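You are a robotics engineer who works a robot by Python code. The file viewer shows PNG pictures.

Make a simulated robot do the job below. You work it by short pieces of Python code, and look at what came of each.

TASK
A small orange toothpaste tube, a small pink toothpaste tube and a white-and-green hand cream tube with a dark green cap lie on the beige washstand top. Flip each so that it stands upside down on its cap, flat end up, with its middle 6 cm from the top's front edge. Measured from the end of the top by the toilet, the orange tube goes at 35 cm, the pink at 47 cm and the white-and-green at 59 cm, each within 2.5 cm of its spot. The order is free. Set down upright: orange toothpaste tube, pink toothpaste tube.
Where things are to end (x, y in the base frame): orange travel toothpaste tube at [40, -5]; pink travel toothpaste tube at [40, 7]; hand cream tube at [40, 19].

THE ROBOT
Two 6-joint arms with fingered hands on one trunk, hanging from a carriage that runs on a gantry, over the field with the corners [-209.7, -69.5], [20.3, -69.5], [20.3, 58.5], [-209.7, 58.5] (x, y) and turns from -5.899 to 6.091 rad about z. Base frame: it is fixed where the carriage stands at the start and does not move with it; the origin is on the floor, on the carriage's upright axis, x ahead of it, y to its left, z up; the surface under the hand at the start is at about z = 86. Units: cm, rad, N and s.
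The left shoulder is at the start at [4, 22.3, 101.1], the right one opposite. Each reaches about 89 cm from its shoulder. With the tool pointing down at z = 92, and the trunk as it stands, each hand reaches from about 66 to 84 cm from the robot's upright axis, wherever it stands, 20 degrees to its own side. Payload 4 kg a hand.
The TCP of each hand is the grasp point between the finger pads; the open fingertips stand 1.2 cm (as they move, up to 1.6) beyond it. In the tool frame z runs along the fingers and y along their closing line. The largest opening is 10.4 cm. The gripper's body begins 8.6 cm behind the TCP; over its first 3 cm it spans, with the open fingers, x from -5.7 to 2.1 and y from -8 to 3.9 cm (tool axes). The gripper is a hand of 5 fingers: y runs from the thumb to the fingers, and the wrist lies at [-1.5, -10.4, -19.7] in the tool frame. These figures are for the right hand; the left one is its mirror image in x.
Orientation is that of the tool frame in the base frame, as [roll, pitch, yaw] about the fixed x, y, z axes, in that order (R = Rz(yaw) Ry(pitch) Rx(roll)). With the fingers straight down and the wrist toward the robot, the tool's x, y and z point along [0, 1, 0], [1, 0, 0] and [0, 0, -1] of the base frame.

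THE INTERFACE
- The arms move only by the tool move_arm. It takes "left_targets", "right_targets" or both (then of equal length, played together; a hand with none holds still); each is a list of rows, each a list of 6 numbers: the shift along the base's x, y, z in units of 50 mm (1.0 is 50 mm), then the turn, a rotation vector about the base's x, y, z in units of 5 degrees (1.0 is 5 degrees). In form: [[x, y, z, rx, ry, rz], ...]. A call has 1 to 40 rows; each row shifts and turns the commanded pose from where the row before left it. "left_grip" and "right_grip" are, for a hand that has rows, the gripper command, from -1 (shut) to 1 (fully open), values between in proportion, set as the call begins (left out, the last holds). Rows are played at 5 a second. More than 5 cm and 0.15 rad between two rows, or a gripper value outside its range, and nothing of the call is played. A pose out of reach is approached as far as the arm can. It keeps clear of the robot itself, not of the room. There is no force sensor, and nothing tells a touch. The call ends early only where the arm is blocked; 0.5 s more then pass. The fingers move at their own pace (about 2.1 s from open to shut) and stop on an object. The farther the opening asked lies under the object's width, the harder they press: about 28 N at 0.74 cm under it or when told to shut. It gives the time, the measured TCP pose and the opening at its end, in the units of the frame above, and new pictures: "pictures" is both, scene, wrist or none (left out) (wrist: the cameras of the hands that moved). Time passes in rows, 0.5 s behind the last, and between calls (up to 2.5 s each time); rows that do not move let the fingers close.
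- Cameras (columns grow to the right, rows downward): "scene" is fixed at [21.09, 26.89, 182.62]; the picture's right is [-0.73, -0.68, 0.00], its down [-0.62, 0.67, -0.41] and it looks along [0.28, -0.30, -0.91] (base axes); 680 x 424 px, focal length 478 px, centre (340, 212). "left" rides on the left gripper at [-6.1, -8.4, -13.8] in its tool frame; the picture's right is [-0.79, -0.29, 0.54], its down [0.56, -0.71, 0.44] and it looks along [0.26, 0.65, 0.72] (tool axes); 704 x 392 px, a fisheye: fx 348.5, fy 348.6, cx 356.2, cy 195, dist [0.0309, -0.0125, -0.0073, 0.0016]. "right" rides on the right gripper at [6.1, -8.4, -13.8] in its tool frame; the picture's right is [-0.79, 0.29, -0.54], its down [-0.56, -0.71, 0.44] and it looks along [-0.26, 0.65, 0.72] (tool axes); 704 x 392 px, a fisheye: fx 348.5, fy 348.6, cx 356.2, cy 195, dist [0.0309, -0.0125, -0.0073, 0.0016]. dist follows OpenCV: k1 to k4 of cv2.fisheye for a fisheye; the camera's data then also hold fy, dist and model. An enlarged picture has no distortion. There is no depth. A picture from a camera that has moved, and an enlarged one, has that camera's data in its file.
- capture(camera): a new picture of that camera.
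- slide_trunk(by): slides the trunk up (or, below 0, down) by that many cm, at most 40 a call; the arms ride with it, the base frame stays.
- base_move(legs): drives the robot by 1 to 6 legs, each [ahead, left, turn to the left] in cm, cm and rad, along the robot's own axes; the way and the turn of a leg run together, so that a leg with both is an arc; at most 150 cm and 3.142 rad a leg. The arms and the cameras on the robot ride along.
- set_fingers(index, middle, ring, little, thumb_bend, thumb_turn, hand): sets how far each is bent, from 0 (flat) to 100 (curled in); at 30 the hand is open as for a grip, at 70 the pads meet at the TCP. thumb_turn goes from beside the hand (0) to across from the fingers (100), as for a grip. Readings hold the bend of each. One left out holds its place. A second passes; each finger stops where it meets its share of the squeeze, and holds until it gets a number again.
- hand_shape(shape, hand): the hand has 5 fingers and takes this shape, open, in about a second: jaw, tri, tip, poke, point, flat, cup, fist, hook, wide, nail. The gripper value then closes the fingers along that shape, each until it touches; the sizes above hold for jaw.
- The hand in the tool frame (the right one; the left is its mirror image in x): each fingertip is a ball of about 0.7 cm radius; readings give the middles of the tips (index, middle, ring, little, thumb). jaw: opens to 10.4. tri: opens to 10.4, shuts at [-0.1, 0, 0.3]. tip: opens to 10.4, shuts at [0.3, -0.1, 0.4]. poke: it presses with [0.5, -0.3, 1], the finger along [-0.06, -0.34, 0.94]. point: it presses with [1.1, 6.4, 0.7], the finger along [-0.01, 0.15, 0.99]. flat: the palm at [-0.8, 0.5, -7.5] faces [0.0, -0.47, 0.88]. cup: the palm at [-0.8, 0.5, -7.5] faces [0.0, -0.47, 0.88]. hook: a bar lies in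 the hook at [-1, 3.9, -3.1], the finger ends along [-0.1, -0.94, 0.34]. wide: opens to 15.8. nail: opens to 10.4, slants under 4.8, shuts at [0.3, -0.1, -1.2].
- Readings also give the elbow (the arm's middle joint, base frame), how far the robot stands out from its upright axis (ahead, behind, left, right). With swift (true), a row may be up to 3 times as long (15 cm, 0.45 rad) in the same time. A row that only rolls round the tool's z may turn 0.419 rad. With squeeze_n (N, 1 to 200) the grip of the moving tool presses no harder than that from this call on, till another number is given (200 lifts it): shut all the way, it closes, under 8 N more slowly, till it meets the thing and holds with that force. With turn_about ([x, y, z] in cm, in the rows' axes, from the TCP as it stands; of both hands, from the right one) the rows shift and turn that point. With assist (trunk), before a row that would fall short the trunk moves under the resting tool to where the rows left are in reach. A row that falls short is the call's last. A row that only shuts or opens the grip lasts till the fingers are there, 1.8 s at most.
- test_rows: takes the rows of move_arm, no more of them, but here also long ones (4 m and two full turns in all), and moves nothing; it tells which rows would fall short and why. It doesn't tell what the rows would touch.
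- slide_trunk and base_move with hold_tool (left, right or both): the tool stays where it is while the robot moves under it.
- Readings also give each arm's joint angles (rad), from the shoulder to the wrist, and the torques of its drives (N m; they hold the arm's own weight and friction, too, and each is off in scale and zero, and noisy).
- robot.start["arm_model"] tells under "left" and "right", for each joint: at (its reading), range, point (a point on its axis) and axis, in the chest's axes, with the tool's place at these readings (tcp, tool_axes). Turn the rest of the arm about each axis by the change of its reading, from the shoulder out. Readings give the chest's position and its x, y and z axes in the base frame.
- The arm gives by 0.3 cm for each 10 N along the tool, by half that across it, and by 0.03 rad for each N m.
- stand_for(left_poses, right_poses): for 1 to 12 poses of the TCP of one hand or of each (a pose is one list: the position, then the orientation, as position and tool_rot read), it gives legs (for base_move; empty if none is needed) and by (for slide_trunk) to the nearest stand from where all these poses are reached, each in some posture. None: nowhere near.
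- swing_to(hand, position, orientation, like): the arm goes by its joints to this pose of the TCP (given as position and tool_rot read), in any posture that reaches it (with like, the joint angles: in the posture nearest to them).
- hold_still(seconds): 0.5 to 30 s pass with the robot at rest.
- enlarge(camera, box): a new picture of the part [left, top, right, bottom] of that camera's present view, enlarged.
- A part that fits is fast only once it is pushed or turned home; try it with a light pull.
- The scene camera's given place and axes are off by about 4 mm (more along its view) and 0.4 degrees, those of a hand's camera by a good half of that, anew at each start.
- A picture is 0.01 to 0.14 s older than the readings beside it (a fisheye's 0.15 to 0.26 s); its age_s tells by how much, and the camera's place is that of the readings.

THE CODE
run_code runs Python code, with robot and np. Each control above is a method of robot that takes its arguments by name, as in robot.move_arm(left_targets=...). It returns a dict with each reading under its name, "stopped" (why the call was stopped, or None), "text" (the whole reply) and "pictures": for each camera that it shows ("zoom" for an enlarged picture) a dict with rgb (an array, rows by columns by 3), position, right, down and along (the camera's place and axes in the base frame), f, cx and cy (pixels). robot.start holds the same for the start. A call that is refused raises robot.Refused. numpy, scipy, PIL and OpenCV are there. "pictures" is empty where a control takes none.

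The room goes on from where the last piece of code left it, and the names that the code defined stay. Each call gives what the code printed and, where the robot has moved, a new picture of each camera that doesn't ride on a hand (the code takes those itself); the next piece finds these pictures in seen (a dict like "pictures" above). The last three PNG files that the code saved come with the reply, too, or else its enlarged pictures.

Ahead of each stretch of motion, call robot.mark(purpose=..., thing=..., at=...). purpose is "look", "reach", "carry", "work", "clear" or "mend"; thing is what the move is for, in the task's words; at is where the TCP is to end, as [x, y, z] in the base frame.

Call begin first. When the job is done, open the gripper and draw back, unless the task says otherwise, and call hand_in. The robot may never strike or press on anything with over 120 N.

Request:
begin()

```text
The code runs in /workdir/runs/start0.
t: 0.0
left_position: [35.08, 28.01, 104.36]
left_tool_rot: [-3.141, 0.0, 1.571]
left_finger_gap: 10.38
left_shape: jaw
left_bend: [30.0, 30.0, 30.0, 30.0, 30.0, 98.0]
left_fingertips: [[-1.06, 5.8, 0.25], [0.98, 5.86, 0.43], [3.12, 5.87, 0.03], [5.49, 5.5, -1.77], [0.04, -5.83, 0.15]]
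left_joint angles: [0.365, 2.431, 0.0, 2.164, -0.949, 0.88, -2.649]
left_joint torques: [3.72, 8.42, 0.0, -6.25, 0.68, -0.72, 0.11]
left_elbow: [-2.34, 44.63, 126.72]
right_position: [61.8, -7.8, 125.49]
right_tool_rot: [3.141, 0.0, 1.57]
right_finger_gap: 10.36
right_shape: jaw
right_bend: [30.0, 30.0, 30.0, 30.0, 30.0, 98.0]
right_fingertips: [[1.13, 5.81, 0.34], [-1.03, 5.98, 0.47], [-3.11, 5.83, -0.04], [-5.45, 5.48, -1.83], [0.01, -5.86, 0.21]]
right_joint angles: [2.227, -0.293, 0.0, 0.19, 0.003, -1.773, 0.295]
right_joint torques: [16.61, 3.85, 0.38, 6.3, -0.69, 0.78, 0.05]
right_elbow: [28.09, -12.28, 123.66]
trunk travel left (down, up): [-34.4, 45.6]
robot x, y, heading: [0.04, -0.12, -0.001]
stands out: [69.4, 9.4, 52.6, 29.2]
chest position: [-0.06, 0.09, 101.18]
chest axes: [[1.0, 0.0, 0.0], [0.0, 1.0, 0.0], [0.0, 0.0, 1.0]]
at 0 s; pictures: scene
```

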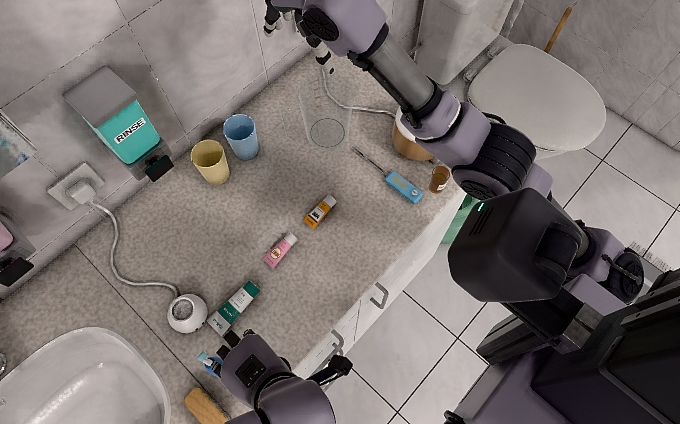

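```python
import json
from PIL import Image
print(robot.start.keys())
print(robot.start['arm_model'])
sc=robot.start['pictures']['scene']
print({k:v for k,v in sc.items() if k!='rgb'})
z1=robot.enlarge(camera='scene',box=[190,170,370,350])
print({k:v for k,v in z1['pictures']['zoom'].items() if k!='rgb'})
Image.fromarray(z1['pictures']['zoom']['rgb']).save('z1.png')
for c in ['left','right']:
    r=robot.capture(camera=c)
    Image.fromarray(r['pictures'][c]['rgb']).save(c+'.png')
    print({k:v for k,v in r['pictures'][c].items() if k!='rgb'})
```

```text
dict_keys(['stopped', 'text', 't', 'left_position', 'left_tool_rot', 'left_finger_gap', 'left_shape', 'left_bend', 'left_fingertips', 'left_joint angles', 'left_joint torques', 'left_elbow', 'right_position', 'right_tool_rot', 'right_finger_gap', 'right_shape', 'right_bend', 'right_fingertips', 'right_joint angles', 'right_joint torques', 'right_elbow', 'trunk travel left (down, up)', 'robot x, y, heading', 'stands out', 'chest position', 'chest axes', 'pictures', 'arm_model'])
{'left': {'at': [0.36408, 2.43159, 0.0, 2.16351, -0.94876, 0.87947, -2.64941], 'range': [[-1.15192, 2.96706], [-0.40143, 2.56563], [0.0, 0.0], [0.03491, 2.51327], [-2.86234, 2.86234], [-2.00713, 2.00713], [-3.00197, 3.00197]], 'point': [[4.0, 15.24, 0.0], [4.0, 22.3, 0.0], [1.21, 29.03, 7.32], [-2.47, 44.73, 25.47], [7.59, 42.77, 26.85], [24.67, 29.61, 22.96], [27.98, 29.61, 18.57]], 'axis': [[0.0, -1.0, 0.0], [0.9344, 0.0, 0.3561], [0.0, 0.0, 0.0], [0.2321, 0.7583, -0.6091], [-0.9259, 0.3642, 0.1005], [0.3775, 0.8813, 0.2844], [-0.6018, 0.0001, 0.7986]], 'slides': [False, False, False, False, False, False, False], 'tcp': [35.12, 28.11, 3.24], 'tool_axes': [[0.0001, 1.0, 0.0], [1.0, -0.0001, 0.0], [0.0, 0.0, -1.0]]}, 'right': {'at': [2.22774, -0.29391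, 0.0, 0.19111, 0.00332, -1.77256, 0.29479], 'range': [[-1.15192, 2.96706], [-0.40143, 2.56563], [0.0, 0.0], [0.03491, 2.51327], [-2.86234, 2.86234], [-2.00713, 2.00713], [-3.00197, 3.00197]], 'point': [[4.0, -15.23, 0.0], [4.0, -22.3, 0.0], [11.82, -19.31, 6.04], [28.23, -12.33, 22.51], [36.69, -9.35, 27.66], [51.33, -9.36, 43.96], [54.64, -9.36, 39.57]], 'axis': [[0.0, -1.0, 0.0], [0.6107, 0.0, -0.7918], [0.0, 0.0, 0.0], [0.2295, -0.9571, 0.177], [0.6281, 0.2845, 0.7242], [0.2319, -0.9569, 0.1748], [0.6018, -0.0001, -0.7986]], 'slides': [False, False, False, False, False, False, False], 'tcp': [61.78, -7.86, 24.24], 'tool_axes': [[0.0001, 1.0, 0.0], [1.0, -0.0001, 0.0], [0.0, 0.0, -1.0]]}}
{'position': array([ 21.09,  26.89, 182.62]), 'right': array([-0.7316, -0.6818,  0.    ]), 'down': array([-0.6215,  0.6669, -0.4111]), 'along': array([ 0.2803, -0.3007, -0.9116]), 'f': 478.2, 'cx': 340.0, 'cy': 212.0, 'age_s': 0.093}
{'position': array([ 21.09,  26.89, 182.62]), 'right': array([-0.7316, -0.6818,  0.    ]), 'down': array([-0.6215,  0.6669, -0.4111]), 'along': array([ 0.2803, -0.3007, -0.9116]), 'f': 1126.5, 'cx': 481.3, 'cy': 98.9, 'age_s': 0.093}
{'position': array([ 26.52,  22.04, 118.  ]), 'right': array([-0.2882, -0.7896, -0.5416]), 'down': array([-0.7058,  0.5575, -0.4372]), 'along': array([ 0.6471,  0.2563, -0.718 ]), 'f': 348.5, 'cx': 356.2, 'cy': 195.0, 'fy': 348.6, 'dist': array([ 0.0309, -0.0125, -0.0073,  0.0016]), 'model': 'fisheye', 'age_s': 0.237}
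{'position': array([ 53.53,  -1.67, 139.13]), 'right': array([ 0.289 , -0.7891,  0.542 ]), 'down': array([-0.7069, -0.5577, -0.435 ]), 'along': array([ 0.6456, -0.2574, -0.719 ]), 'f': 348.5, 'cx': 356.2, 'cy': 195.0, 'fy': 348.6, 'dist': array([ 0.0309, -0.0125, -0.0073,  0.0016]), 'model': 'fisheye', 'age_s': 0.2}
at 0 s; pictures: z1.png, left.png, right.png
```

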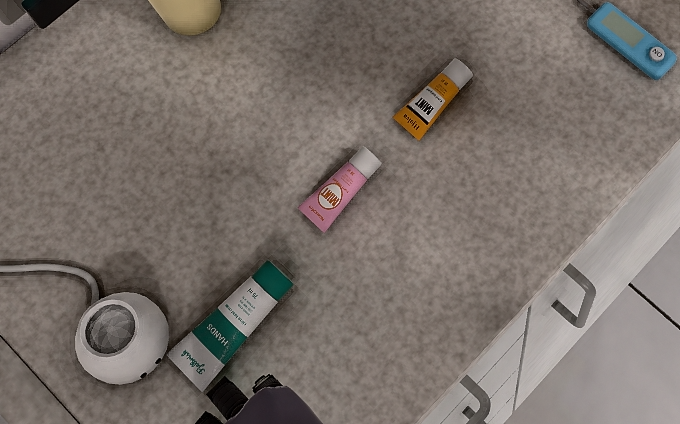

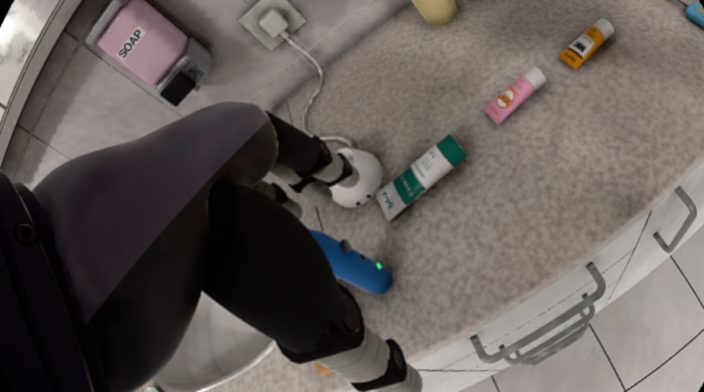

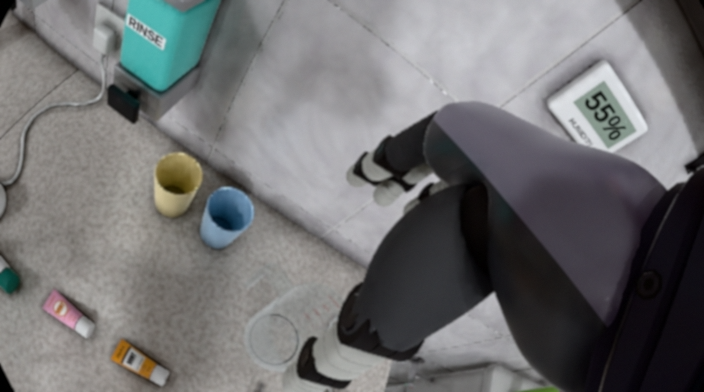

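```python
import cv2
from scipy.spatial.transform import Rotation as Rot
def ray(p,u,v):
    if p.get('model')=='fisheye':
        K=np.array([[p['f'],0,p['cx']],[0,p['fy'],p['cy']],[0,0,1.]])
        xy=cv2.fisheye.undistortPoints(np.array([[[u,v]]],float),K,np.array(p['dist'],float))[0,0]
    else:
        xy=np.array([(u-p['cx'])/p['f'],(v-p['cy'])/p['f']])
    d=xy[0]*np.array(p['right'])+xy[1]*np.array(p['down'])+np.array(p['along'])
    return np.array(p['position'],float),d/np.linalg.norm(d)
def onz(p,u,v,z):
    o,d=ray(p,u,v); return o+d*(z-o[2])/d[2]
def proj(p,X):
    X=np.array(X,float)-p['position']
    c=np.array([X@p['right'],X@p['down'],X@p['along']])
    if p.get('model')=='fisheye':
        r=np.hypot(c[0],c[1]); th=np.arctan2(r,c[2]); k=p['dist']
        td=th*(1+k[0]*th**2+k[1]*th**4+k[2]*th**6+k[3]*th**8)
        return np.array([p['cx']+p['f']*td*c[0]/r,p['cy']+p['fy']*td*c[1]/r])
    return np.array([p['cx']+p['f']*c[0]/c[2],p['cy']+p['f']*c[1]/c[2]])
def tri(obs):
    A=np.zeros((3,3));b=np.zeros(3)
    for p,u,v in obs:
        o,d=ray(p,u,v);M=np.eye(3)-np.outer(d,d);A+=M;b+=M@o
    X=np.linalg.solve(A,b)
    return X,[np.linalg.norm(np.cross(X-ray(p,u,v)[0],ray(p,u,v)[1])) for p,u,v in obs]
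def zoom(cam,box,name):
    p=robot.enlarge(camera=cam,box=box)['pictures']['zoom']
    Image.fromarray(p['rgb']).save(name+'.png'); return p
L0=robot.capture(camera='left')['pictures']['left']; R0=robot.capture(camera='right')['pictures']['right']
zo=zoom('scene',[265,178,378,248],'zo')
zp=zoom('scene',[225,215,338,285],'zp')
zg=zoom('scene',[175,272,288,342],'zg')
```

```text
at 0 s; pictures: zo.png, zp.png, zg.png
```

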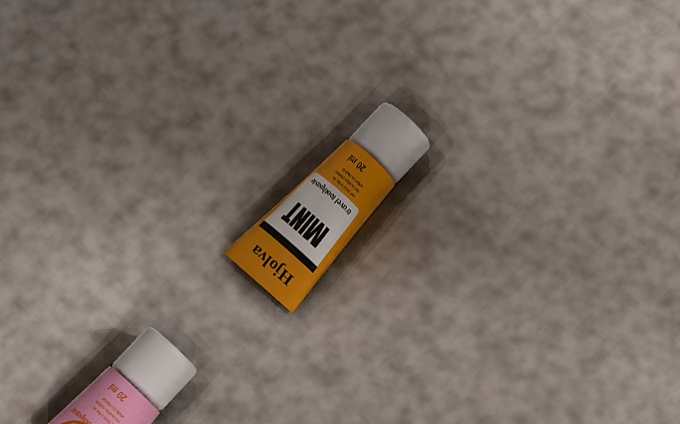

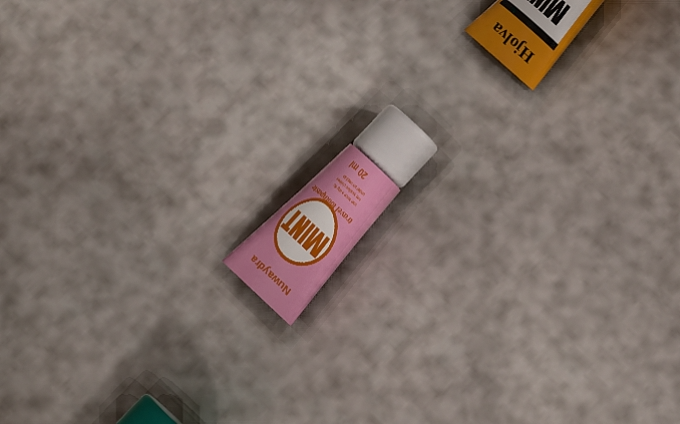

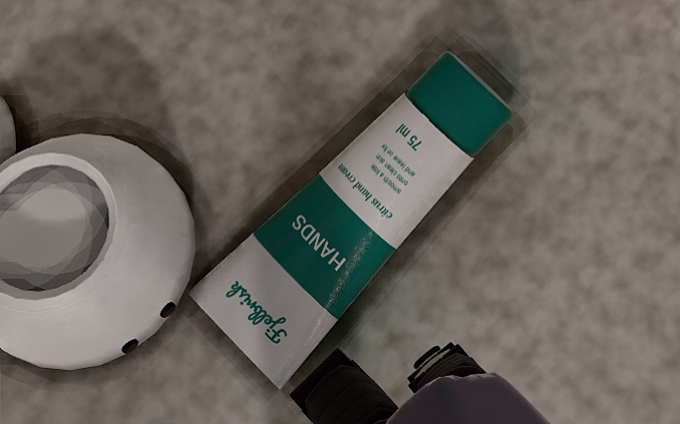

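```python
lg=zoom('left',[340,120,520,230],'lg')
lp=zoom('left',[460,10,660,130],'lp')
rp=zoom('right',[20,280,210,392],'rp')
```

```text
at 0 s; pictures: lg.png, lp.png, rp.png
```

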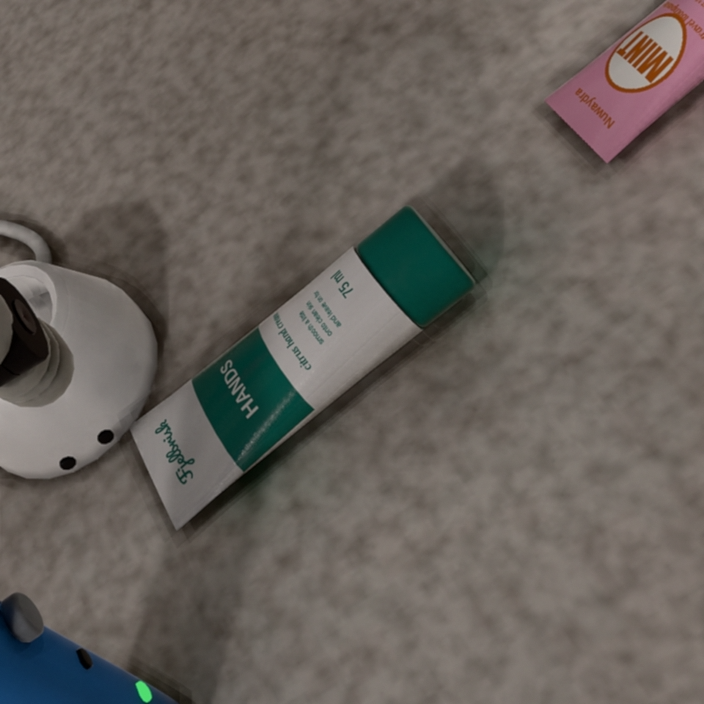

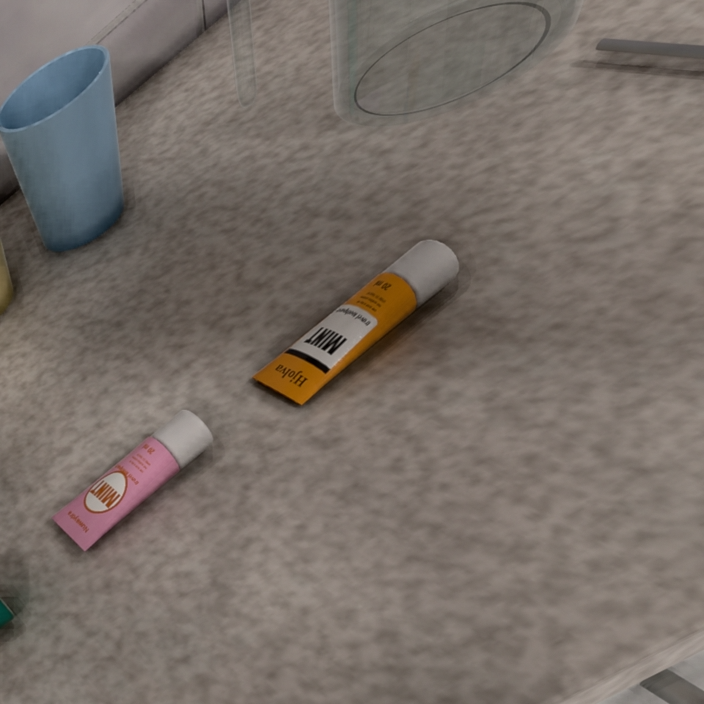

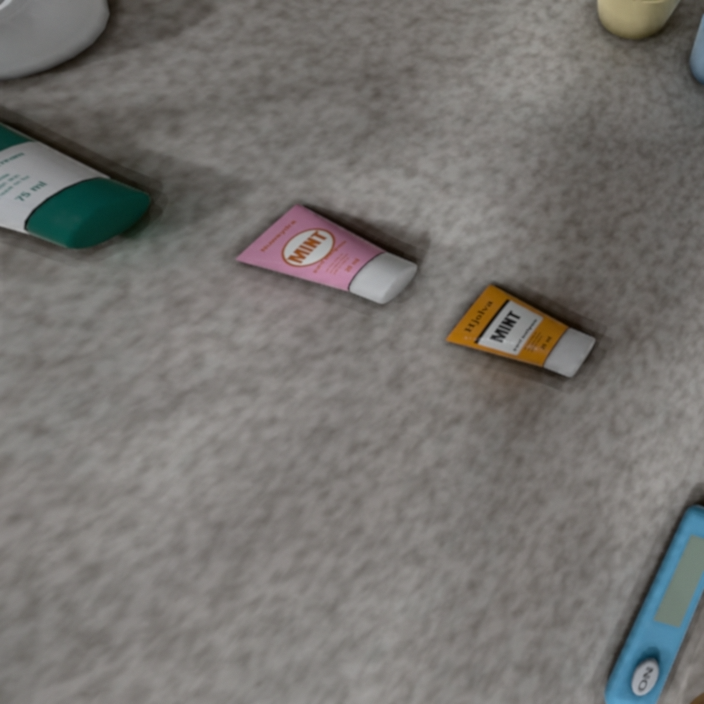

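```python
np.set_printoptions(precision=2,suppress=True,linewidth=160)
pts={
'o_crimpA':[(zo,225,253),(lp,253,378),(rp,492,285)],
'o_crimpB':[(zo,291,311),(lp,301,404),(rp,447,340)],
'p_crimpA':[(zp,224,262),(lp,54,519),(rp,298,205),(lg,546,101)],
'p_crimpB':[(zp,290,324),(lp,85,550),(rp,237,259),(lg,607,163)],
'g_crimpA':[(zg,190,292),(lg,131,430)],
'g_crimpB':[(zg,280,389),(lg,177,530)],
'o_M':[(zo,307,224),(lp,324,340),(rp,506,326)],
'p_M':[(zp,306,231),(lp,105,492),(rp,309,247),(lg,645,53)],
'g_75':[(zg,406,139),(lg,342,285),(rp,32,190)],
'o_20':[(zo,356,163),(lp,383,285),(rp,546,343)],
'p_20':[(zp,360,170),(lp,148,449),(rp,352,264)],
}
for k,v in pts.items():
    X,e=tri(v);print(k,X,np.array(e))
    if len(v)>2:
        print('    scene+left',tri(v[:2])[0],' left+right',tri(v[1:3])[0], ' scene+right',tri([v[0],v[2]])[0])
for n,p,l in [('o',zo,[(349,139),(395,181),(385,102),(430,147)]),('p',zp,[(353,143),(401,188),(390,104),(437,149)]),('g',zg,[(405,93),(473,157),(447,51),(512,114)])]:
    print(n,[onz(p,u,v,87.0) for u,v in l])
```

```text
o_crimpA [55.05  2.37 86.27] [0.45 0.36 0.31]
    scene+left [55.9   1.64 84.87]  left+right [54.85  2.5  86.15]  scene+right [54.93  2.52 87.82]
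o_crimpB [51.63  2.43 86.45] [0.47 0.37 0.29]
    scene+left [52.48  1.64 84.89]  left+right [51.43  2.56 86.31]  scene+right [51.6   2.56 87.95]
p_crimpA [54.98 14.4  86.17] [0.5  0.3  0.35 0.17]
    scene+left [56.05 13.96 84.53]  left+right [54.77 14.53 86.18]  scene+right [54.91 14.35 87.6 ]
p_crimpB [51.6  14.42 86.29] [0.5  0.21 0.32 0.24]
    scene+left [52.59 13.99 84.69]  left+right [51.43 14.55 86.37]  scene+right [51.61 14.35 87.64]
g_crimpA [54.27 31.04 85.26] [0.25 0.25]
g_crimpB [49.6  31.05 85.36] [0.22 0.22]
o_M [53.31 -0.07 87.49] [0.45 0.34 0.34]
    scene+left [54.06 -0.86 86.19]  left+right [53.14  0.1  87.37]  scene+right [53.22  0.12 89.05]
p_M [53.31 11.86 87.36] [0.49 0.22 0.35 0.23]
    scene+left [54.26 11.38 85.94]  left+right [53.13 12.01 87.42]  scene+right [53.27 11.84 88.8 ]
g_75 [51.35 22.62 89.03] [0.38 0.34 0.23]
    scene+left [52.22 22.5  87.51]  left+right [51.17 22.72 88.91]  scene+right [51.37 22.49 89.9 ]
o_20 [53.31 -2.79 88.39] [0.49 0.4  0.35]
    scene+left [54.04 -3.63 87.15]  left+right [53.09 -2.64 88.26]  scene+right [53.22 -2.48 90.09]
p_20 [53.3   9.23 88.44] [0.42 0.36 0.32]
    scene+left [54.16  8.64 86.95]  left+right [53.13  9.38 88.29]  scene+right [53.24  9.23 89.75]
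o [array([55.09, -4.06, 87.  ]), array([52.68, -3.98, 87.  ]), array([55.17, -6.07, 87.  ]), array([52.69, -5.86, 87.  ])]
p [array([55.06,  8.12, 87.  ]), array([52.6 ,  8.16, 87.  ]), array([55.17,  6.18, 87.  ]), array([52.72,  6.25, 87.  ])]
g [array([53.61, 21.35, 87.  ]), array([50.29, 21.28, 87.  ]), array([53.65, 19.38, 87.  ]), array([50.41, 19.37, 87.  ])]
at 0 s; pictures: none, as the robot has not moved
```

```python
def projN(p,X):
    X=X-np.array(p['position']);c=np.stack([X@p['right'],X@p['down'],X@p['along']],-1)
    if p.get('model')=='fisheye':
        r=np.hypot(c[...,0],c[...,1]); th=np.arctan2(r,c[...,2]); k=p['dist']
        td=th*(1+k[0]*th**2+k[1]*th**4+k[2]*th**6+k[3]*th**8)
        return np.stack([p['cx']+p['f']*td*c[...,0]/r,p['cy']+p['fy']*td*c[...,1]/r],-1)
    return np.stack([p['cx']+p['f']*c[...,0]/c[...,2],p['cy']+p['f']*c[...,1]/c[...,2]],-1)
def rect(p,x0,x1,y0,y1,z,s):
    # picture: up = +x, left = +y
    xs=x1-(np.arange(int((x1-x0)*s))+.5)/s; ys=y1-(np.arange(int((y1-y0)*s))+.5)/s
    X=np.stack(np.broadcast_arrays(xs[:,None],ys[None,:],z),-1).astype(float)
    uv=projN(p,X).astype(np.float32)-0.5
    im=cv2.remap(p['rgb'],uv[...,0],uv[...,1],cv2.INTER_CUBIC)
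    m=(uv[...,0]>1)&(uv[...,1]>1)&(uv[...,0]<p['rgb'].shape[1]-2)&(uv[...,1]<p['rgb'].shape[0]-2)
    return im,m
S1=robot.enlarge(camera='scene',box=[150,130,470,380])['pictures']['zoom']
ims=[rect(p,25,85,-45,50,86,10)[0] for p in (sc,L0,R0)]
for i,im in enumerate(ims):
    im=im.copy()
    for x in range(30,90,10):
        cv2.line(im,(0,(85-x)*10),(950,(85-x)*10),(255,255,0),1);cv2.putText(im,str(x),(2,(85-x)*10-2),0,0.4,(255,255,0))
    for y in range(-40,50,10):
        cv2.line(im,((50-y)*10,0),((50-y)*10,600),(255,255,0),1);cv2.putText(im,str(y),((50-y)*10+2,12),0,0.4,(255,255,0))
    Image.fromarray(im).save(f'rect{i}.png')
```

```text
at 0 s; pictures: rect0.png, rect1.png, rect2.png
```

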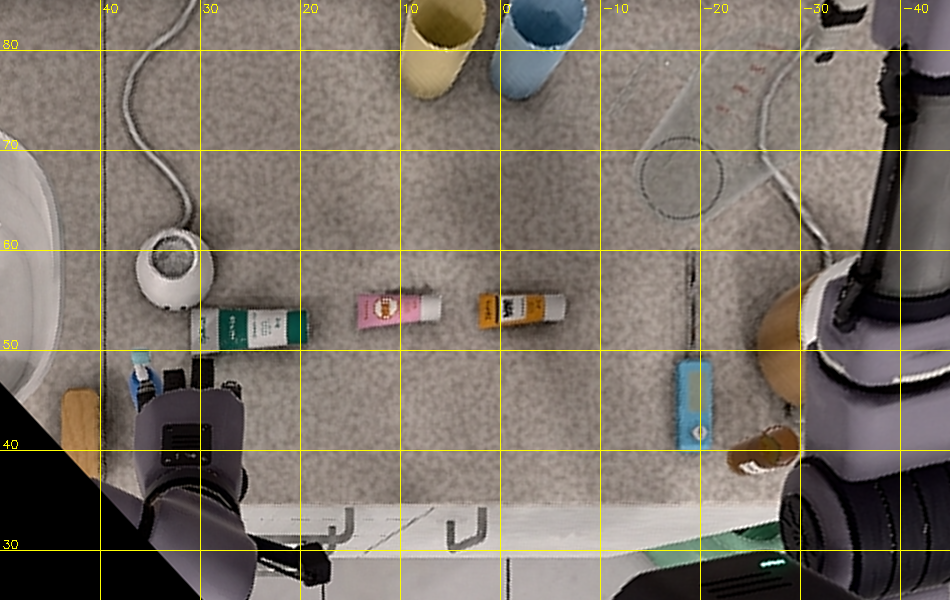

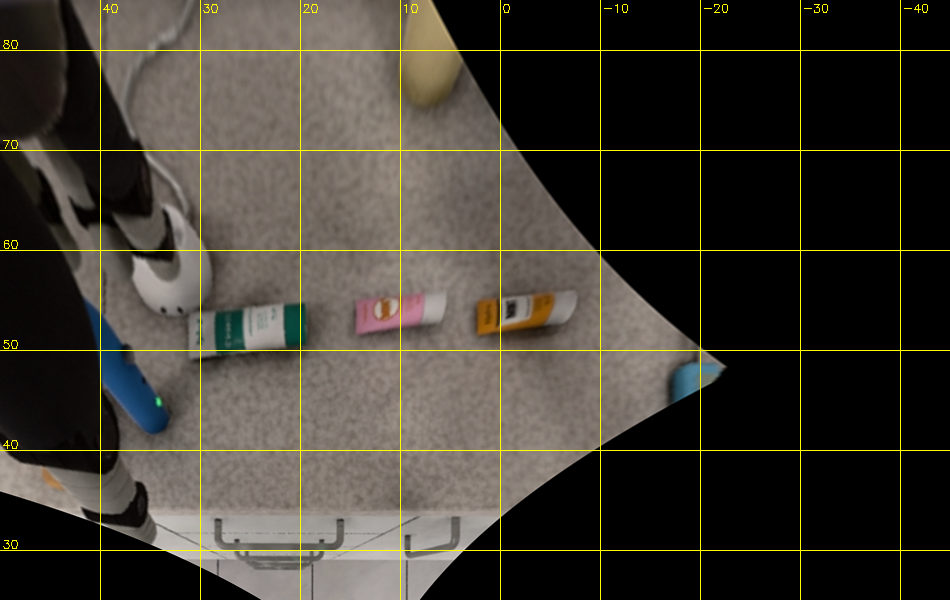

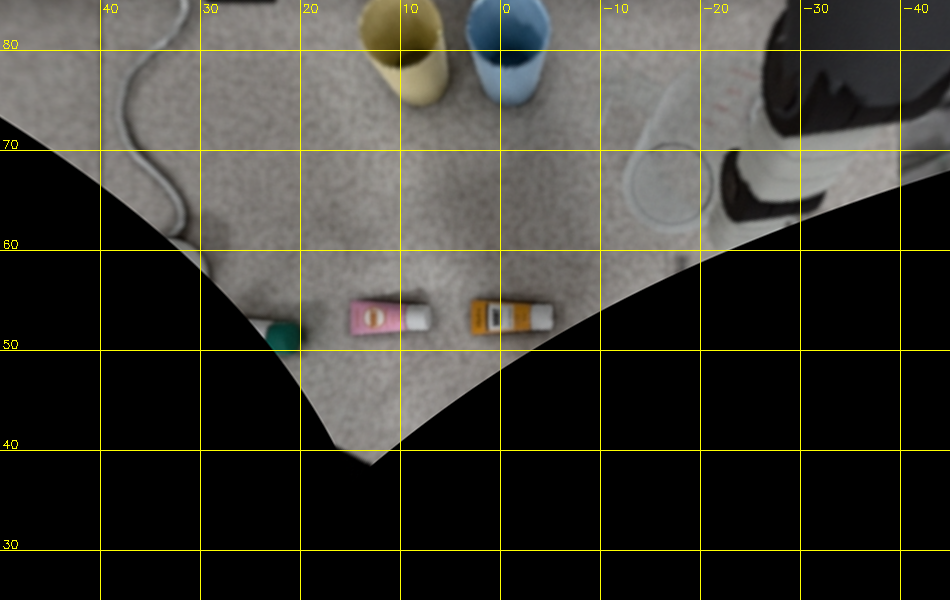

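```python
from scipy.optimize import least_squares
def tag(p,c): 
    p=dict(p);p['cam']=c;return p
def zget(cam,box): return tag(robot.enlarge(camera=cam,box=box)['pictures']['zoom'],cam)
for n,c in [('zo','scene'),('zp','scene'),('zg','scene'),('S1','scene'),('sc','scene'),('lg','left'),('lp','left'),('rp','right'),('L0','left'),('R0','right')]:
    globals()[n]['cam']=c
CAL={'scene':np.zeros(6),'left':np.zeros(6),'right':np.zeros(6)}
def cor(p,cal=None):
    cal=CAL if cal is None else cal
    e=cal[p['cam']];q=dict(p)
    B=np.stack([p['right'],p['down'],p['along']],1)
    U,_,Vt=np.linalg.svd(B);B=U@Vt
    q['position']=np.array(p['position'])+B@e[:3]
    B2=B@Rot.from_rotvec(np.radians(e[3:])).as_matrix()
    q['right'],q['down'],q['along']=B2.T
    return q
def hp(im):
    g=cv2.cvtColor(im,cv2.COLOR_RGB2GRAY).astype(np.float32)
    return cv2.GaussianBlur(g,(0,0),2)-cv2.GaussianBlur(g,(0,0),10)
def match(pa,pb,H=86,reg=(35,78,-20,38),s=20,half=2.0,srch=1.3,step=3,thr=0.7):
    x0,x1,y0,y1=reg
    qa,qb=cor(pa),cor(pb)
    A,ma=rect(qa,*reg,H,s);B,mb=rect(qb,*reg,H,s)
    def bad(I):
        h=cv2.cvtColor(cv2.GaussianBlur(I,(0,0),2),cv2.COLOR_RGB2HSV); return (h[...,1]>60)|(h[...,2]<50)
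    ba,bb=bad(A),bad(B)
    a,b=hp(A),hp(B);h=int(half*s);r=int(srch*s);out=[]
    for i in range(h+r,a.shape[0]-h-r,int(step*s)):
        for j in range(h+r,a.shape[1]-h-r,int(step*s)):
            sa=(slice(i-h,i+h),slice(j-h,j+h));sb=(slice(i-h-r,i+h+r),slice(j-h-r,j+h+r))
            if not(ma[sa].all() and mb[sb].all()) or ba[sa].any():continue
            if np.abs(a[sa]).max()>4.8*a[sa].std():continue
            c=cv2.matchTemplate(b[sb],a[sa],cv2.TM_CCOEFF_NORMED);_,mx,_,(u,v)=cv2.minMaxLoc(c)
            if mx<thr or u in(0,2*r) or v in(0,2*r):continue
            du=0.5*(c[v,u-1]-c[v,u+1])/(c[v,u-1]-2*mx+c[v,u+1]);dv=0.5*(c[v-1,u]-c[v+1,u])/(c[v-1,u]-2*mx+c[v+1,u])
            Xa=np.array([x1-i/s,y1-j/s,H]);Xb=np.array([x1-(i+v+dv-r)/s,y1-(j+u+du-r)/s,H])
            out.append((projN(qa,Xa),projN(qb,Xb)))
    return out
SZ=[zget('scene',b) for b in ([150,170,330,282],[240,130,420,242],[240,220,420,332],[170,260,350,372])]
LZ=[zget('left',b) for b in ([380,0,580,200],[480,0,680,200],[400,120,620,340])]
RZ=[zget('right',b) for b in ([10,160,230,392],[100,200,290,392])]
M=[]
for GA,GB in ((SZ,LZ),(SZ,RZ),(LZ,RZ)):
    for pa in GA:
        for pb in GB:
            m=match(pa,pb)
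            if m:M.append((pa,pb,np.array([k[0] for k in m]),np.array([k[1] for k in m])))
            print(pa['cam'],pb['cam'],len(m),end='; ')
def onzN(p,uv,z):
    if p.get('model')=='fisheye':
        return np.array([onz(p,u,v,z) for u,v in uv])
    d=np.outer((uv[:,0]-p['cx'])/p['f'],p['right'])+np.outer((uv[:,1]-p['cy'])/p['f'],p['down'])+p['along']
    return p['position']+d*((z-p['position'][2])/d[:,2:3])
sig={'scene':np.array([.3,.3,.5,.3,.3,.3]),'left':np.array([.17,.17,.25,.18,.18,.18]),'right':np.array([.17,.17,.25,.18,.18,.18])}
def BA(M,extra=None):
    def unp(x):return {'scene':x[:6],'left':x[6:12],'right':x[12:18]},x[18]
    def res(x):
        cal,H=unp(x);r=[]
        for pa,pb,ua,ub in M:
            d=(onzN(cor(pa,cal),ua,H)-onzN(cor(pb,cal),ub,H))[:,:2].ravel()/0.05
            r.append(d/np.sqrt(1+0.25*d*d)**.5)
        for c in cal:r.append(cal[c]/sig[c])
        r.append([(H-86)/0.4])
        if extra: r.append(extra(cal,H))
        return np.concatenate(r)
    s=least_squares(res,np.r_[CAL['scene'],CAL['left'],CAL['right'],86.])
    cov=np.linalg.inv(s.jac.T@s.jac)
    cal,H=unp(s.x);print('\n',cal,H,'sdH',cov[18,18]**.5,'rms',np.sqrt(np.mean(s.fun**2)))
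    return cal,H
CAL,H=BA(M)
for k,v in pts.items():
    X,e=tri([(cor(p),u+.5,w+.5) for p,u,w in v]);print(k,X,np.array(e))
```

```text
scene left 38; scene left 10; scene left 0; scene left 14; scene left 41; scene left 0; scene left 5; scene left 21; scene left 12; scene left 3; scene left 7; scene left 18; scene right 46; scene right 20; scene right 52; scene right 38; scene right 30; scene right 0; scene right 13; scene right 0; left right 59; left right 25; left right 76; left right 38; left right 13; left right 0; 
 {'scene': array([ 0.15,  0.5 ,  0.4 , -0.08, -0.07, -0.01]), 'left': array([-0.13, -0.07,  0.2 , -0.09, -0.04, -0.19]), 'right': array([ 0.15,  0.07, -0.07, -0.06,  0.14,  0.06])} 85.98586197230205 sdH 0.23262989171463996 rms 0.21654183721329226
o_crimpA [55.    2.46 86.02] [0.03 0.02 0.03]
o_crimpB [51.58  2.52 86.21] [0.02 0.02 0.04]
p_crimpA [54.92 14.54 86.09] [0.02 0.09 0.02 0.06]
p_crimpB [51.55 14.56 86.21] [0.01 0.03 0.01 0.03]
g_crimpA [53.5  31.1  86.19] [0.05 0.05]
g_crimpB [48.91 31.09 86.33] [0. 0.]
o_M [53.25  0.02 87.26] [0.07 0.04 0.03]
p_M [53.26 12.   87.3 ] [0.01 0.   0.01 0.01]
g_75 [51.28 22.77 88.78] [0.04 0.05 0.01]
o_20 [53.25 -2.69 88.18] [0.03 0.02 0.01]
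p_20 [53.23  9.34 88.18] [0.07 0.01 0.06]
at 0 s; pictures: 020_zoom.png, 021_zoom.png, 022_zoom.png
```

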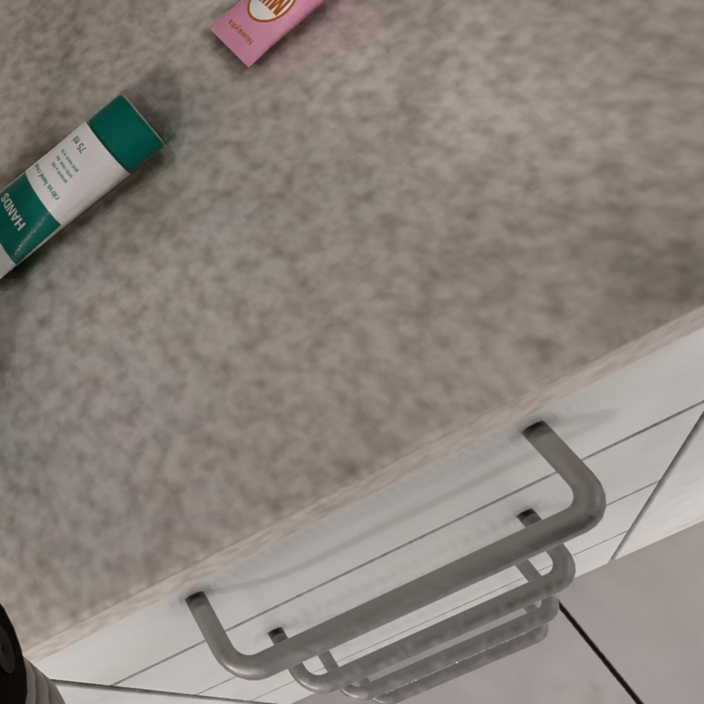

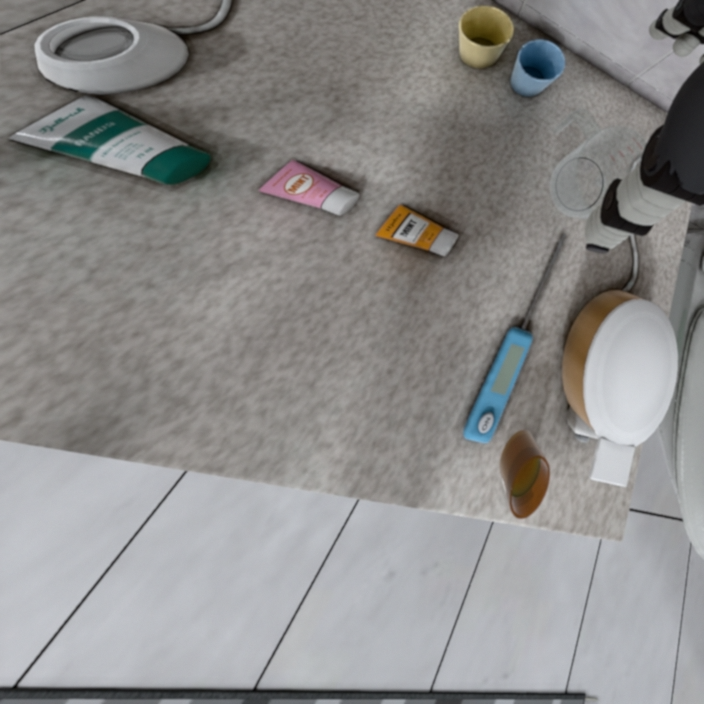

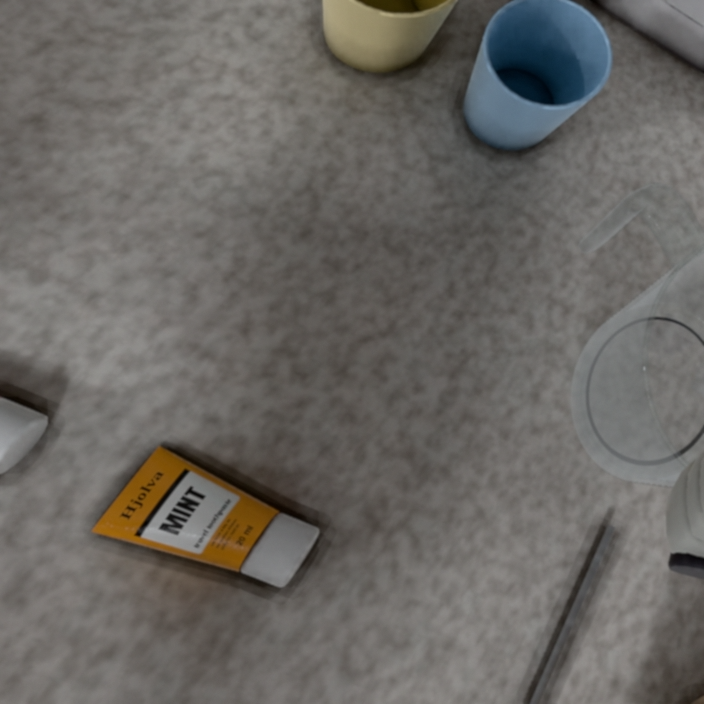

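```python
FULL={'scene':sc,'left':L0,'right':R0}
def zat(cam,X,half,name=None,full=None):
    p=full or FULL[cam]
    u,v=proj(cor(p),X);W,Hh=p['rgb'].shape[1],p['rgb'].shape[0]
    if cam=='scene': hw,hh=half*680/424,half
    else: hw=hh=half
    b=[int(max(0,u-hw)),int(max(0,v-hh)),int(min(W,u+hw)),int(min(Hh,v+hh))]
    q=zget(cam,b)
    if name:Image.fromarray(q['rgb']).save(name+'.png')
    return q
def vrect(p,c,R,w,h,s):
    # virtual pinhole aimed at c, up vector R
    q=cor(p);o=q['position'];a=np.array(c)-o;D=np.linalg.norm(a);a/=D
    r=np.cross(a,R);r/=np.linalg.norm(r);d=np.cross(a,r)
    V=dict(position=o,right=r,down=d,along=a,f=s*D,cx=w/2,cy=h/2)
    uu,vv=np.meshgrid(np.arange(w)+.5,np.arange(h)+.5)
    X=o+a*D+((uu-w/2)/s)[...,None]*r+((vv-h/2)/s)[...,None]*d
    uv=projN(q,X).astype(np.float32)-.5
    V['rgb']=cv2.remap(p['rgb'],uv[...,0],uv[...,1],cv2.INTER_CUBIC)
    return V
C0={'o':[53.3,-1.5,87],'p':[53.25,10.5,87],'g':[51.25,25.3,87.3]}
VV={}
for k,c in C0.items():
    VV[k]=[]
    for cam,hf in (('scene',36),('left',50 if k!='g' else 65),('right',45)):
        if k=='g' and cam=='right': p=RZ[0]
        else: p=zat(cam,c,hf)
        VV[k].append(vrect(p,c,[1,0,0],800,330,70 if k!='g' else 55))
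    Image.fromarray(np.vstack([v['rgb'] for v in VV[k]])).save(f'v_{k}.png')
```

```text
at 0 s; pictures: v_o.png, v_p.png, v_g.png
```

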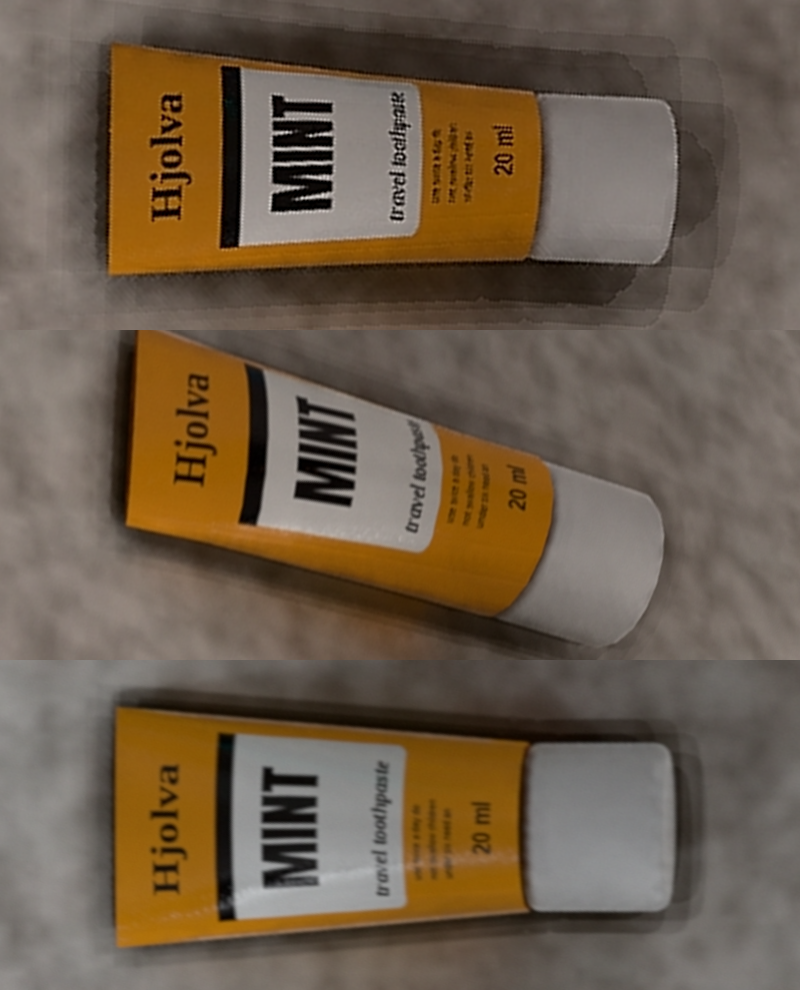

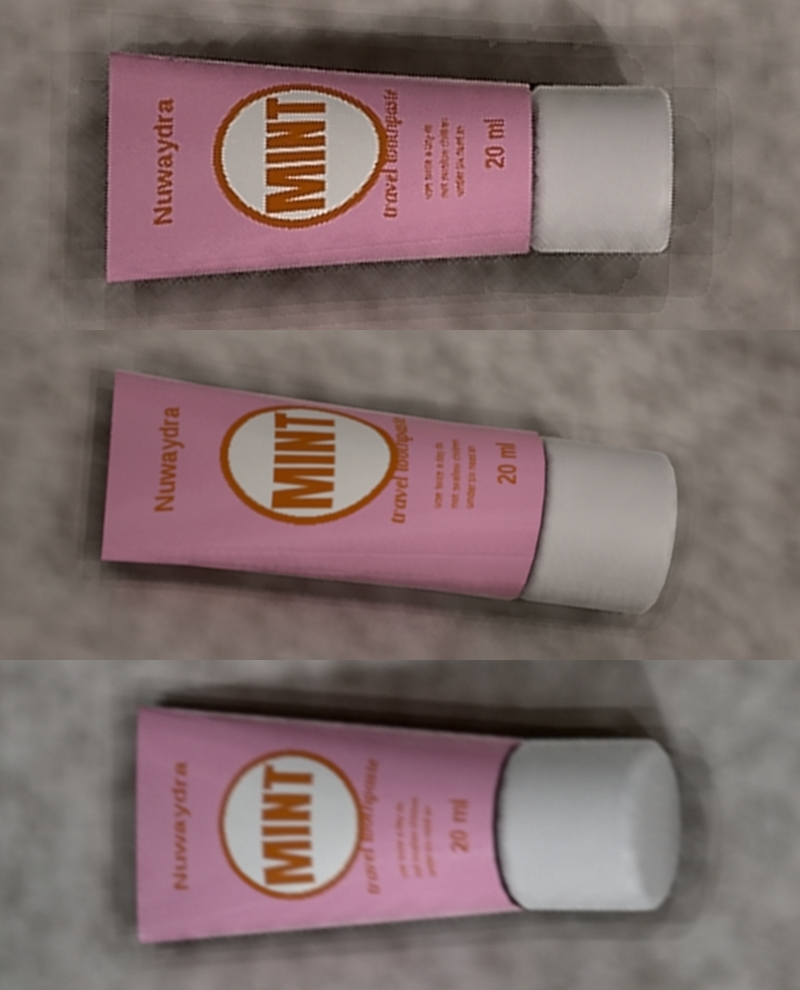

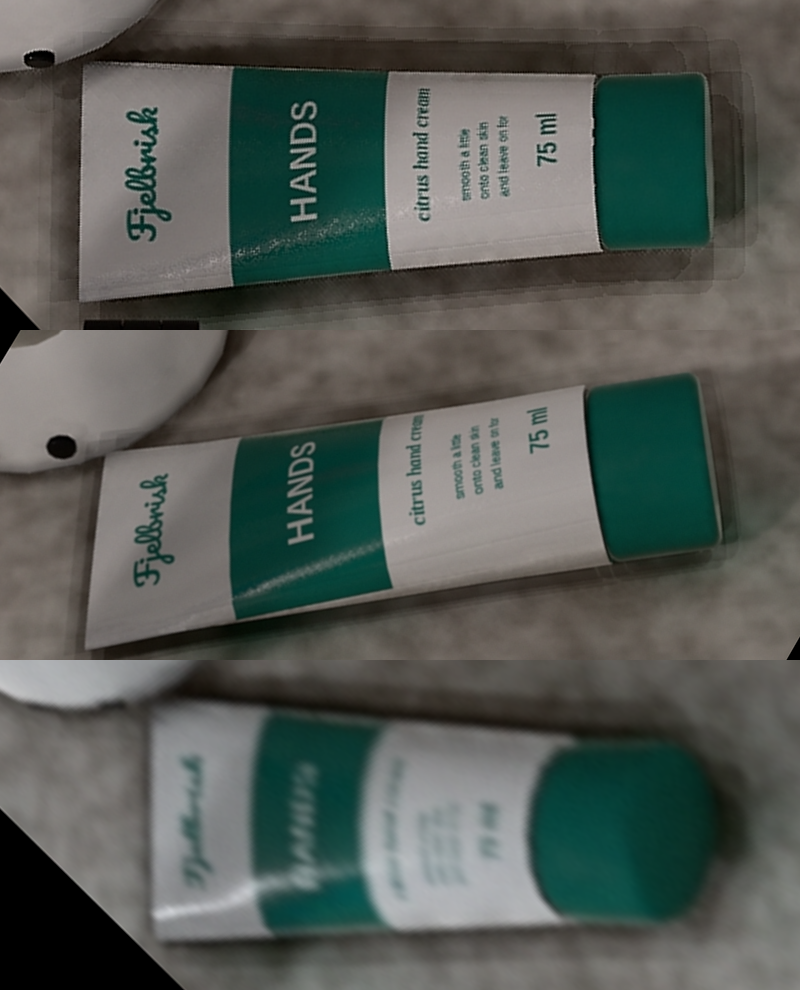

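```python
from scipy.spatial import ConvexHull
def tubeframe(x):
    # x: P(3), rotvec(3) ; columns: w (wide), n (flat normal), a (cap->crimp)
    return np.array(x[:3]),Rot.from_rotvec(x[3:6]).as_matrix()
th=np.linspace(0,2*np.pi,120,endpoint=False)
def circ(P,R,s,r): return P+s*R[:,2]+r*(np.outer(np.cos(th),R[:,0])+np.outer(np.sin(th),R[:,1]))
def cappts(P,R,d): 
    return np.vstack([circ(P,R,0,d['r']-.12),circ(P,R,.04,d['r']-.04),circ(P,R,.12,d['r']),circ(P,R,d['lc'],d['r'])])
def hulld(uv,pts):
    e=ConvexHull(uv).equations; return (np.array(pts,float)@e[:,:2].T+e[:,2]).max(1)
def curved(uv,pts):
    out=[]
    A=uv;B=np.roll(uv,-1,0)
    for q in np.array(pts,float):
        t=np.clip(((q-A)*(B-A)).sum(1)/((B-A)**2).sum(1),0,1);out.append(np.linalg.norm(A+t[:,None]*(B-A)-q,axis=1).min())
    return np.array(out)
OBS={'o':[dict(A=(112,44),B=(108,275),cap=[(560,94),(640,96),(560,261),(640,264),(678,150),(677,190)],sh=[(541,150),(540,190)]),
          dict(B=(126,524),cap=[(570,467),(630,487),(520,625),(575,642),(663,520),(663,560),(650,600),(625,632)],sh=[(553,490),(550,550),(535,585)]),
          dict(A=(117,707),B=(117,946),cap=[(560,742),(650,742),(560,911),(650,911),(676,780),(676,830),(675,880)],sh=[(527,780),(526,830),(526,880)])],
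     'p':[dict(A=(110,53),B=(106,282),cap=[(560,86),(640,87),(560,252),(640,252),(673,130),(672,200)],sh=[(532,130),(531,200)]),
          dict(A=(116,371),B=(102,559),cap=[(570,440),(650,449),(550,603),(620,611),(677,490),(674,540),(662,585)],sh=[(546,480),(541,540),(530,580)]),
          dict(A=(138,708),B=(139,942),cap=[(550,740),(630,739),(550,910),(630,910),(682,825),(675,775),(675,875)],sh=[(496,825),(501,775),(501,875)])],
     'g':[dict(A=(83,63),B=(79,302),cap=[(620,74),(690,73),(620,249),(690,247),(710,110),(712,160),(713,210)],sh=[(593,120),(594,170),(597,220)]),
          dict(A=(104,455),B=(85,650),cap=[(610,386),(680,375),(630,560),(700,548),(705,410),(714,460),(720,510)],sh=[(587,440),(594,490),(602,535)]),
          dict(A=(152,702),B=(155,940),cap=[(600,741),(650,742),(590,920),(650,921),(719,830),(708,780),(708,880)],sh=[(529,830),(538,780),(537,885)])]}
TUBE={}
R_l=np.array([[1,0,0],[0,0,1],[0,-1,0]],float) # w=+x, n=-z, a=+y
for k in 'opg':
    def res(x):
        P,R=tubeframe(x);d=dict(L=x[6],lc=x[7],r=x[8],cw=x[9]);r=[]
        for i,(V,o) in enumerate(zip(VV[k],OBS[k])):
            off=np.array([0,330*i])
            for n,s in(('A',1),('B',-1)):
                if n in o:r+=list(projN(V,P+d['L']*R[:,2]+s*d['cw']*R[:,0])-(np.array(o[n])-off))
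            r+=list(hulld(projN(V,cappts(P,R,d)),np.array(o['cap'])-off))
            r+=list(curved(projN(V,circ(P,R,d['lc'],d['r']+.02)),np.array(o['sh'])-off))
        return np.array(r)
    Ls=8.2 if k!='g' else 11.8
    x0=np.r_[np.array(C0[k])+[0,-Ls/2,0.5],(Rot.from_euler('x',-9,degrees=True)*Rot.from_matrix(R_l)).as_rotvec(),Ls,2,1.2 if k!='g' else 1.6,1.7 if k!='g' else 2.3]
    s=least_squares(res,x0,loss='soft_l1');x=s.x;P,R=tubeframe(x)
    TUBE[k]=dict(P=P,R=R,L=x[6],lc=x[7],r=x[8],cw=x[9])
    print(k,'P',P,'axis',R[:,2].round(3),'tilt',np.degrees(np.arcsin(R[2,2])).round(1),'yaw',np.degrees(np.arctan2(R[0,2],R[1,2])).round(1),'w',R[:,0],x[6:],'rms',np.sqrt(np.mean(s.fun**2)).round(2),'crimp',P+x[6]*R[:,2],'shoulder low',(P+x[7]*R[:,2])[2]-x[8]*np.hypot(*R[:2,2]))
q=cor(RZ[0])
print([onz(q,u,v,86) for u,v in[(2,441),(300,492),(622,541),(630,470),(690,200)]])
```

```text
o P [53.28 -5.33 87.45] axis [-0.    0.99 -0.15] tilt -8.7 yaw -0.1 w [ 1.    0.   -0.01] [8.02 1.93 1.2  1.73] rms 1.59 crimp [53.26  2.6  86.24] shoulder low 85.96940621237431
p P [53.26  6.7  87.47] axis [-0.    0.99 -0.15] tilt -8.6 yaw -0.2 w [ 1.    0.   -0.01] [8.   1.96 1.19 1.73] rms 0.9 crimp [53.23 14.61 86.27] shoulder low 85.99505081527649
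g P [51.24 19.7  87.76] axis [-0.01  0.99 -0.12] tilt -6.9 yaw -0.3 w [1.   0.01 0.01] [11.52  2.    1.57  2.29] rms 0.81 crimp [51.19 31.14 86.36] shoulder low 85.9613966110092
[array([34.31, 13.69, 86.  ]), array([34.22, -5.81, 86.  ]), array([ 34.46, -40.13,  86.  ]), array([ 39.54, -39.13,  86.  ]), array([ 72.97, -39.58,  86.  ])]
at 0 s; pictures: none, as the robot has not moved
```

```python
AM=robot.start['arm_model']
IDX=[0,1,3,4,5,6]
def rv(ax,a):
    K=np.array([[0,-ax[2],ax[1]],[ax[2],0,-ax[0]],[-ax[1],ax[0],0]]);return np.eye(3)+np.sin(a)*K+(1-np.cos(a))*K@K
ARM={h:dict(at=np.array(AM[h]['at'])[IDX],rng=np.array(AM[h]['range'])[IDX],pt=np.array(AM[h]['point'])[IDX],ax=np.array([a/np.linalg.norm(a) for a in np.array(AM[h]['axis'])[IDX]]),tcp=np.array(AM[h]['tcp']),R=np.array(AM[h]['tool_axes']).T) for h in AM}
def fk(h,q):
    m=ARM[h];R=np.eye(3);t=np.zeros(3);P=[];A=[]
    for i in range(6):
        P.append(R@m['pt'][i]+t);A.append(R@m['ax'][i])
        Ri=rv(m['ax'][i],q[i]-m['at'][i]);t=t+R@(m['pt'][i]-Ri@m['pt'][i]);R=R@Ri
    return R@m['tcp']+t,R@m['R'],np.array(P),np.array(A)
def logR(R):
    w=np.array([R[2,1]-R[1,2],R[0,2]-R[2,0],R[1,0]-R[0,1]])/2;s=np.linalg.norm(w);c=(np.trace(R)-1)/2
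    return w if s<1e-9 else w/s*np.arctan2(s,c)
def ik(h,p,R,q,n=30):
    q=q.copy()
    for _ in range(n):
        p0,R0_,P,A=fk(h,q);e=np.r_[(p-p0)/30,logR(R@R0_.T)]
        J=np.vstack([np.cross(A,p0-P).T/30,A.T])
        if np.abs(e).max()<1e-4:return q,True,np.linalg.svd(J,compute_uv=False)[-1]
        dq=J.T@np.linalg.solve(J@J.T+1e-4*np.eye(6),e);dq*=min(1,0.4/np.abs(dq).max());q+=dq
    return q,False,0
def margin(h,q): r=ARM[h]['rng'];return np.minimum(q-r[:,0],r[:,1]-q).min()
def allik(h,p,R,N=60):
    rs=np.random.RandomState(0);r=ARM[h]['rng'];out=[]
    for _ in range(N):
        q,ok,s=ik(h,p,R,rs.uniform(r[:,0],r[:,1]),50)
        q=(q+np.pi)%(2*np.pi)-np.pi
        if ok and margin(h,q)>0 and not any(np.abs(q-o[0]).max()<.05 for o in out):out.append((q,s))
    return out
Rdown=np.array([[0,1,0],[1,0,0],[0,0,-1.]])
def Rx(a):return Rot.from_euler('x',a,degrees=True).as_matrix()
def Ry(a):return Rot.from_euler('y',a,degrees=True).as_matrix()
def Rz(a):return Rot.from_euler('z',a,degrees=True).as_matrix()
def Rpick(al):return Rx(-al)@Rdown
def Rplace(beta,psi):return Rz(psi-90)@Rx(90-beta)@Rdown
print(Rplace(10,30))
ch0=np.array([-0.06,0.09,101.18])
for h,al,beta in(('left',0,8.7),('right',25,16)):
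  for off in([0,0,0],[-20,0,0],[-20,0,15],[-25,-15,10]):
    print(h,off)
    for nm,p,R in(('pick',[53.3,10,87.3],Rpick(al)),('place30',[40,7,89.5],Rplace(beta,30)),('place50',[40,7,89.5],Rplace(beta,50))):
        for q,s in allik(h,np.array(p)-ch0-off,R,30):
            print('   ',nm,q,round(s,2),'elbow',fk(h,q)[2][2]+ch0+off)
```

```text
[[ 0.15  0.5   0.85]
 [ 0.09 -0.87  0.49]
 [ 0.98  0.   -0.17]]
left [0, 0, 0]
left [-20, 0, 0]
    pick [ 1.18 -0.32  0.96 -0.27 -1.53  0.18] 0.31 elbow [15.36 11.64 91.65]
left [-20, 0, 15]
    pick [ 0.95 -0.31  0.92 -0.31 -1.25  0.2 ] 0.31 elbow [12.29 11.83 99.49]
left [-25, -15, 10]
    pick [ 1.2  -0.04  0.63 -0.03 -1.19  0.03] 0.18 elbow [ 12.13   6.19 101.65]
    place30 [ 0.28  0.18  1.86 -2.83  0.69  1.57] 0.33 elbow [-8.88 13.7  79.47]
    place30 [ 0.27 -0.27  1.93  0.03 -0.78 -1.76] 0.41 elbow [-9.17 -1.72 80.04]
    place50 [ 0.3  -0.09  1.91  2.77  0.78  1.87] 0.39 elbow [-8.17  4.28 79.27]
right [0, 0, 0]
right [-20, 0, 0]
right [-20, 0, 15]
right [-25, -15, 10]
at 0 s; pictures: none, as the robot has not moved
```

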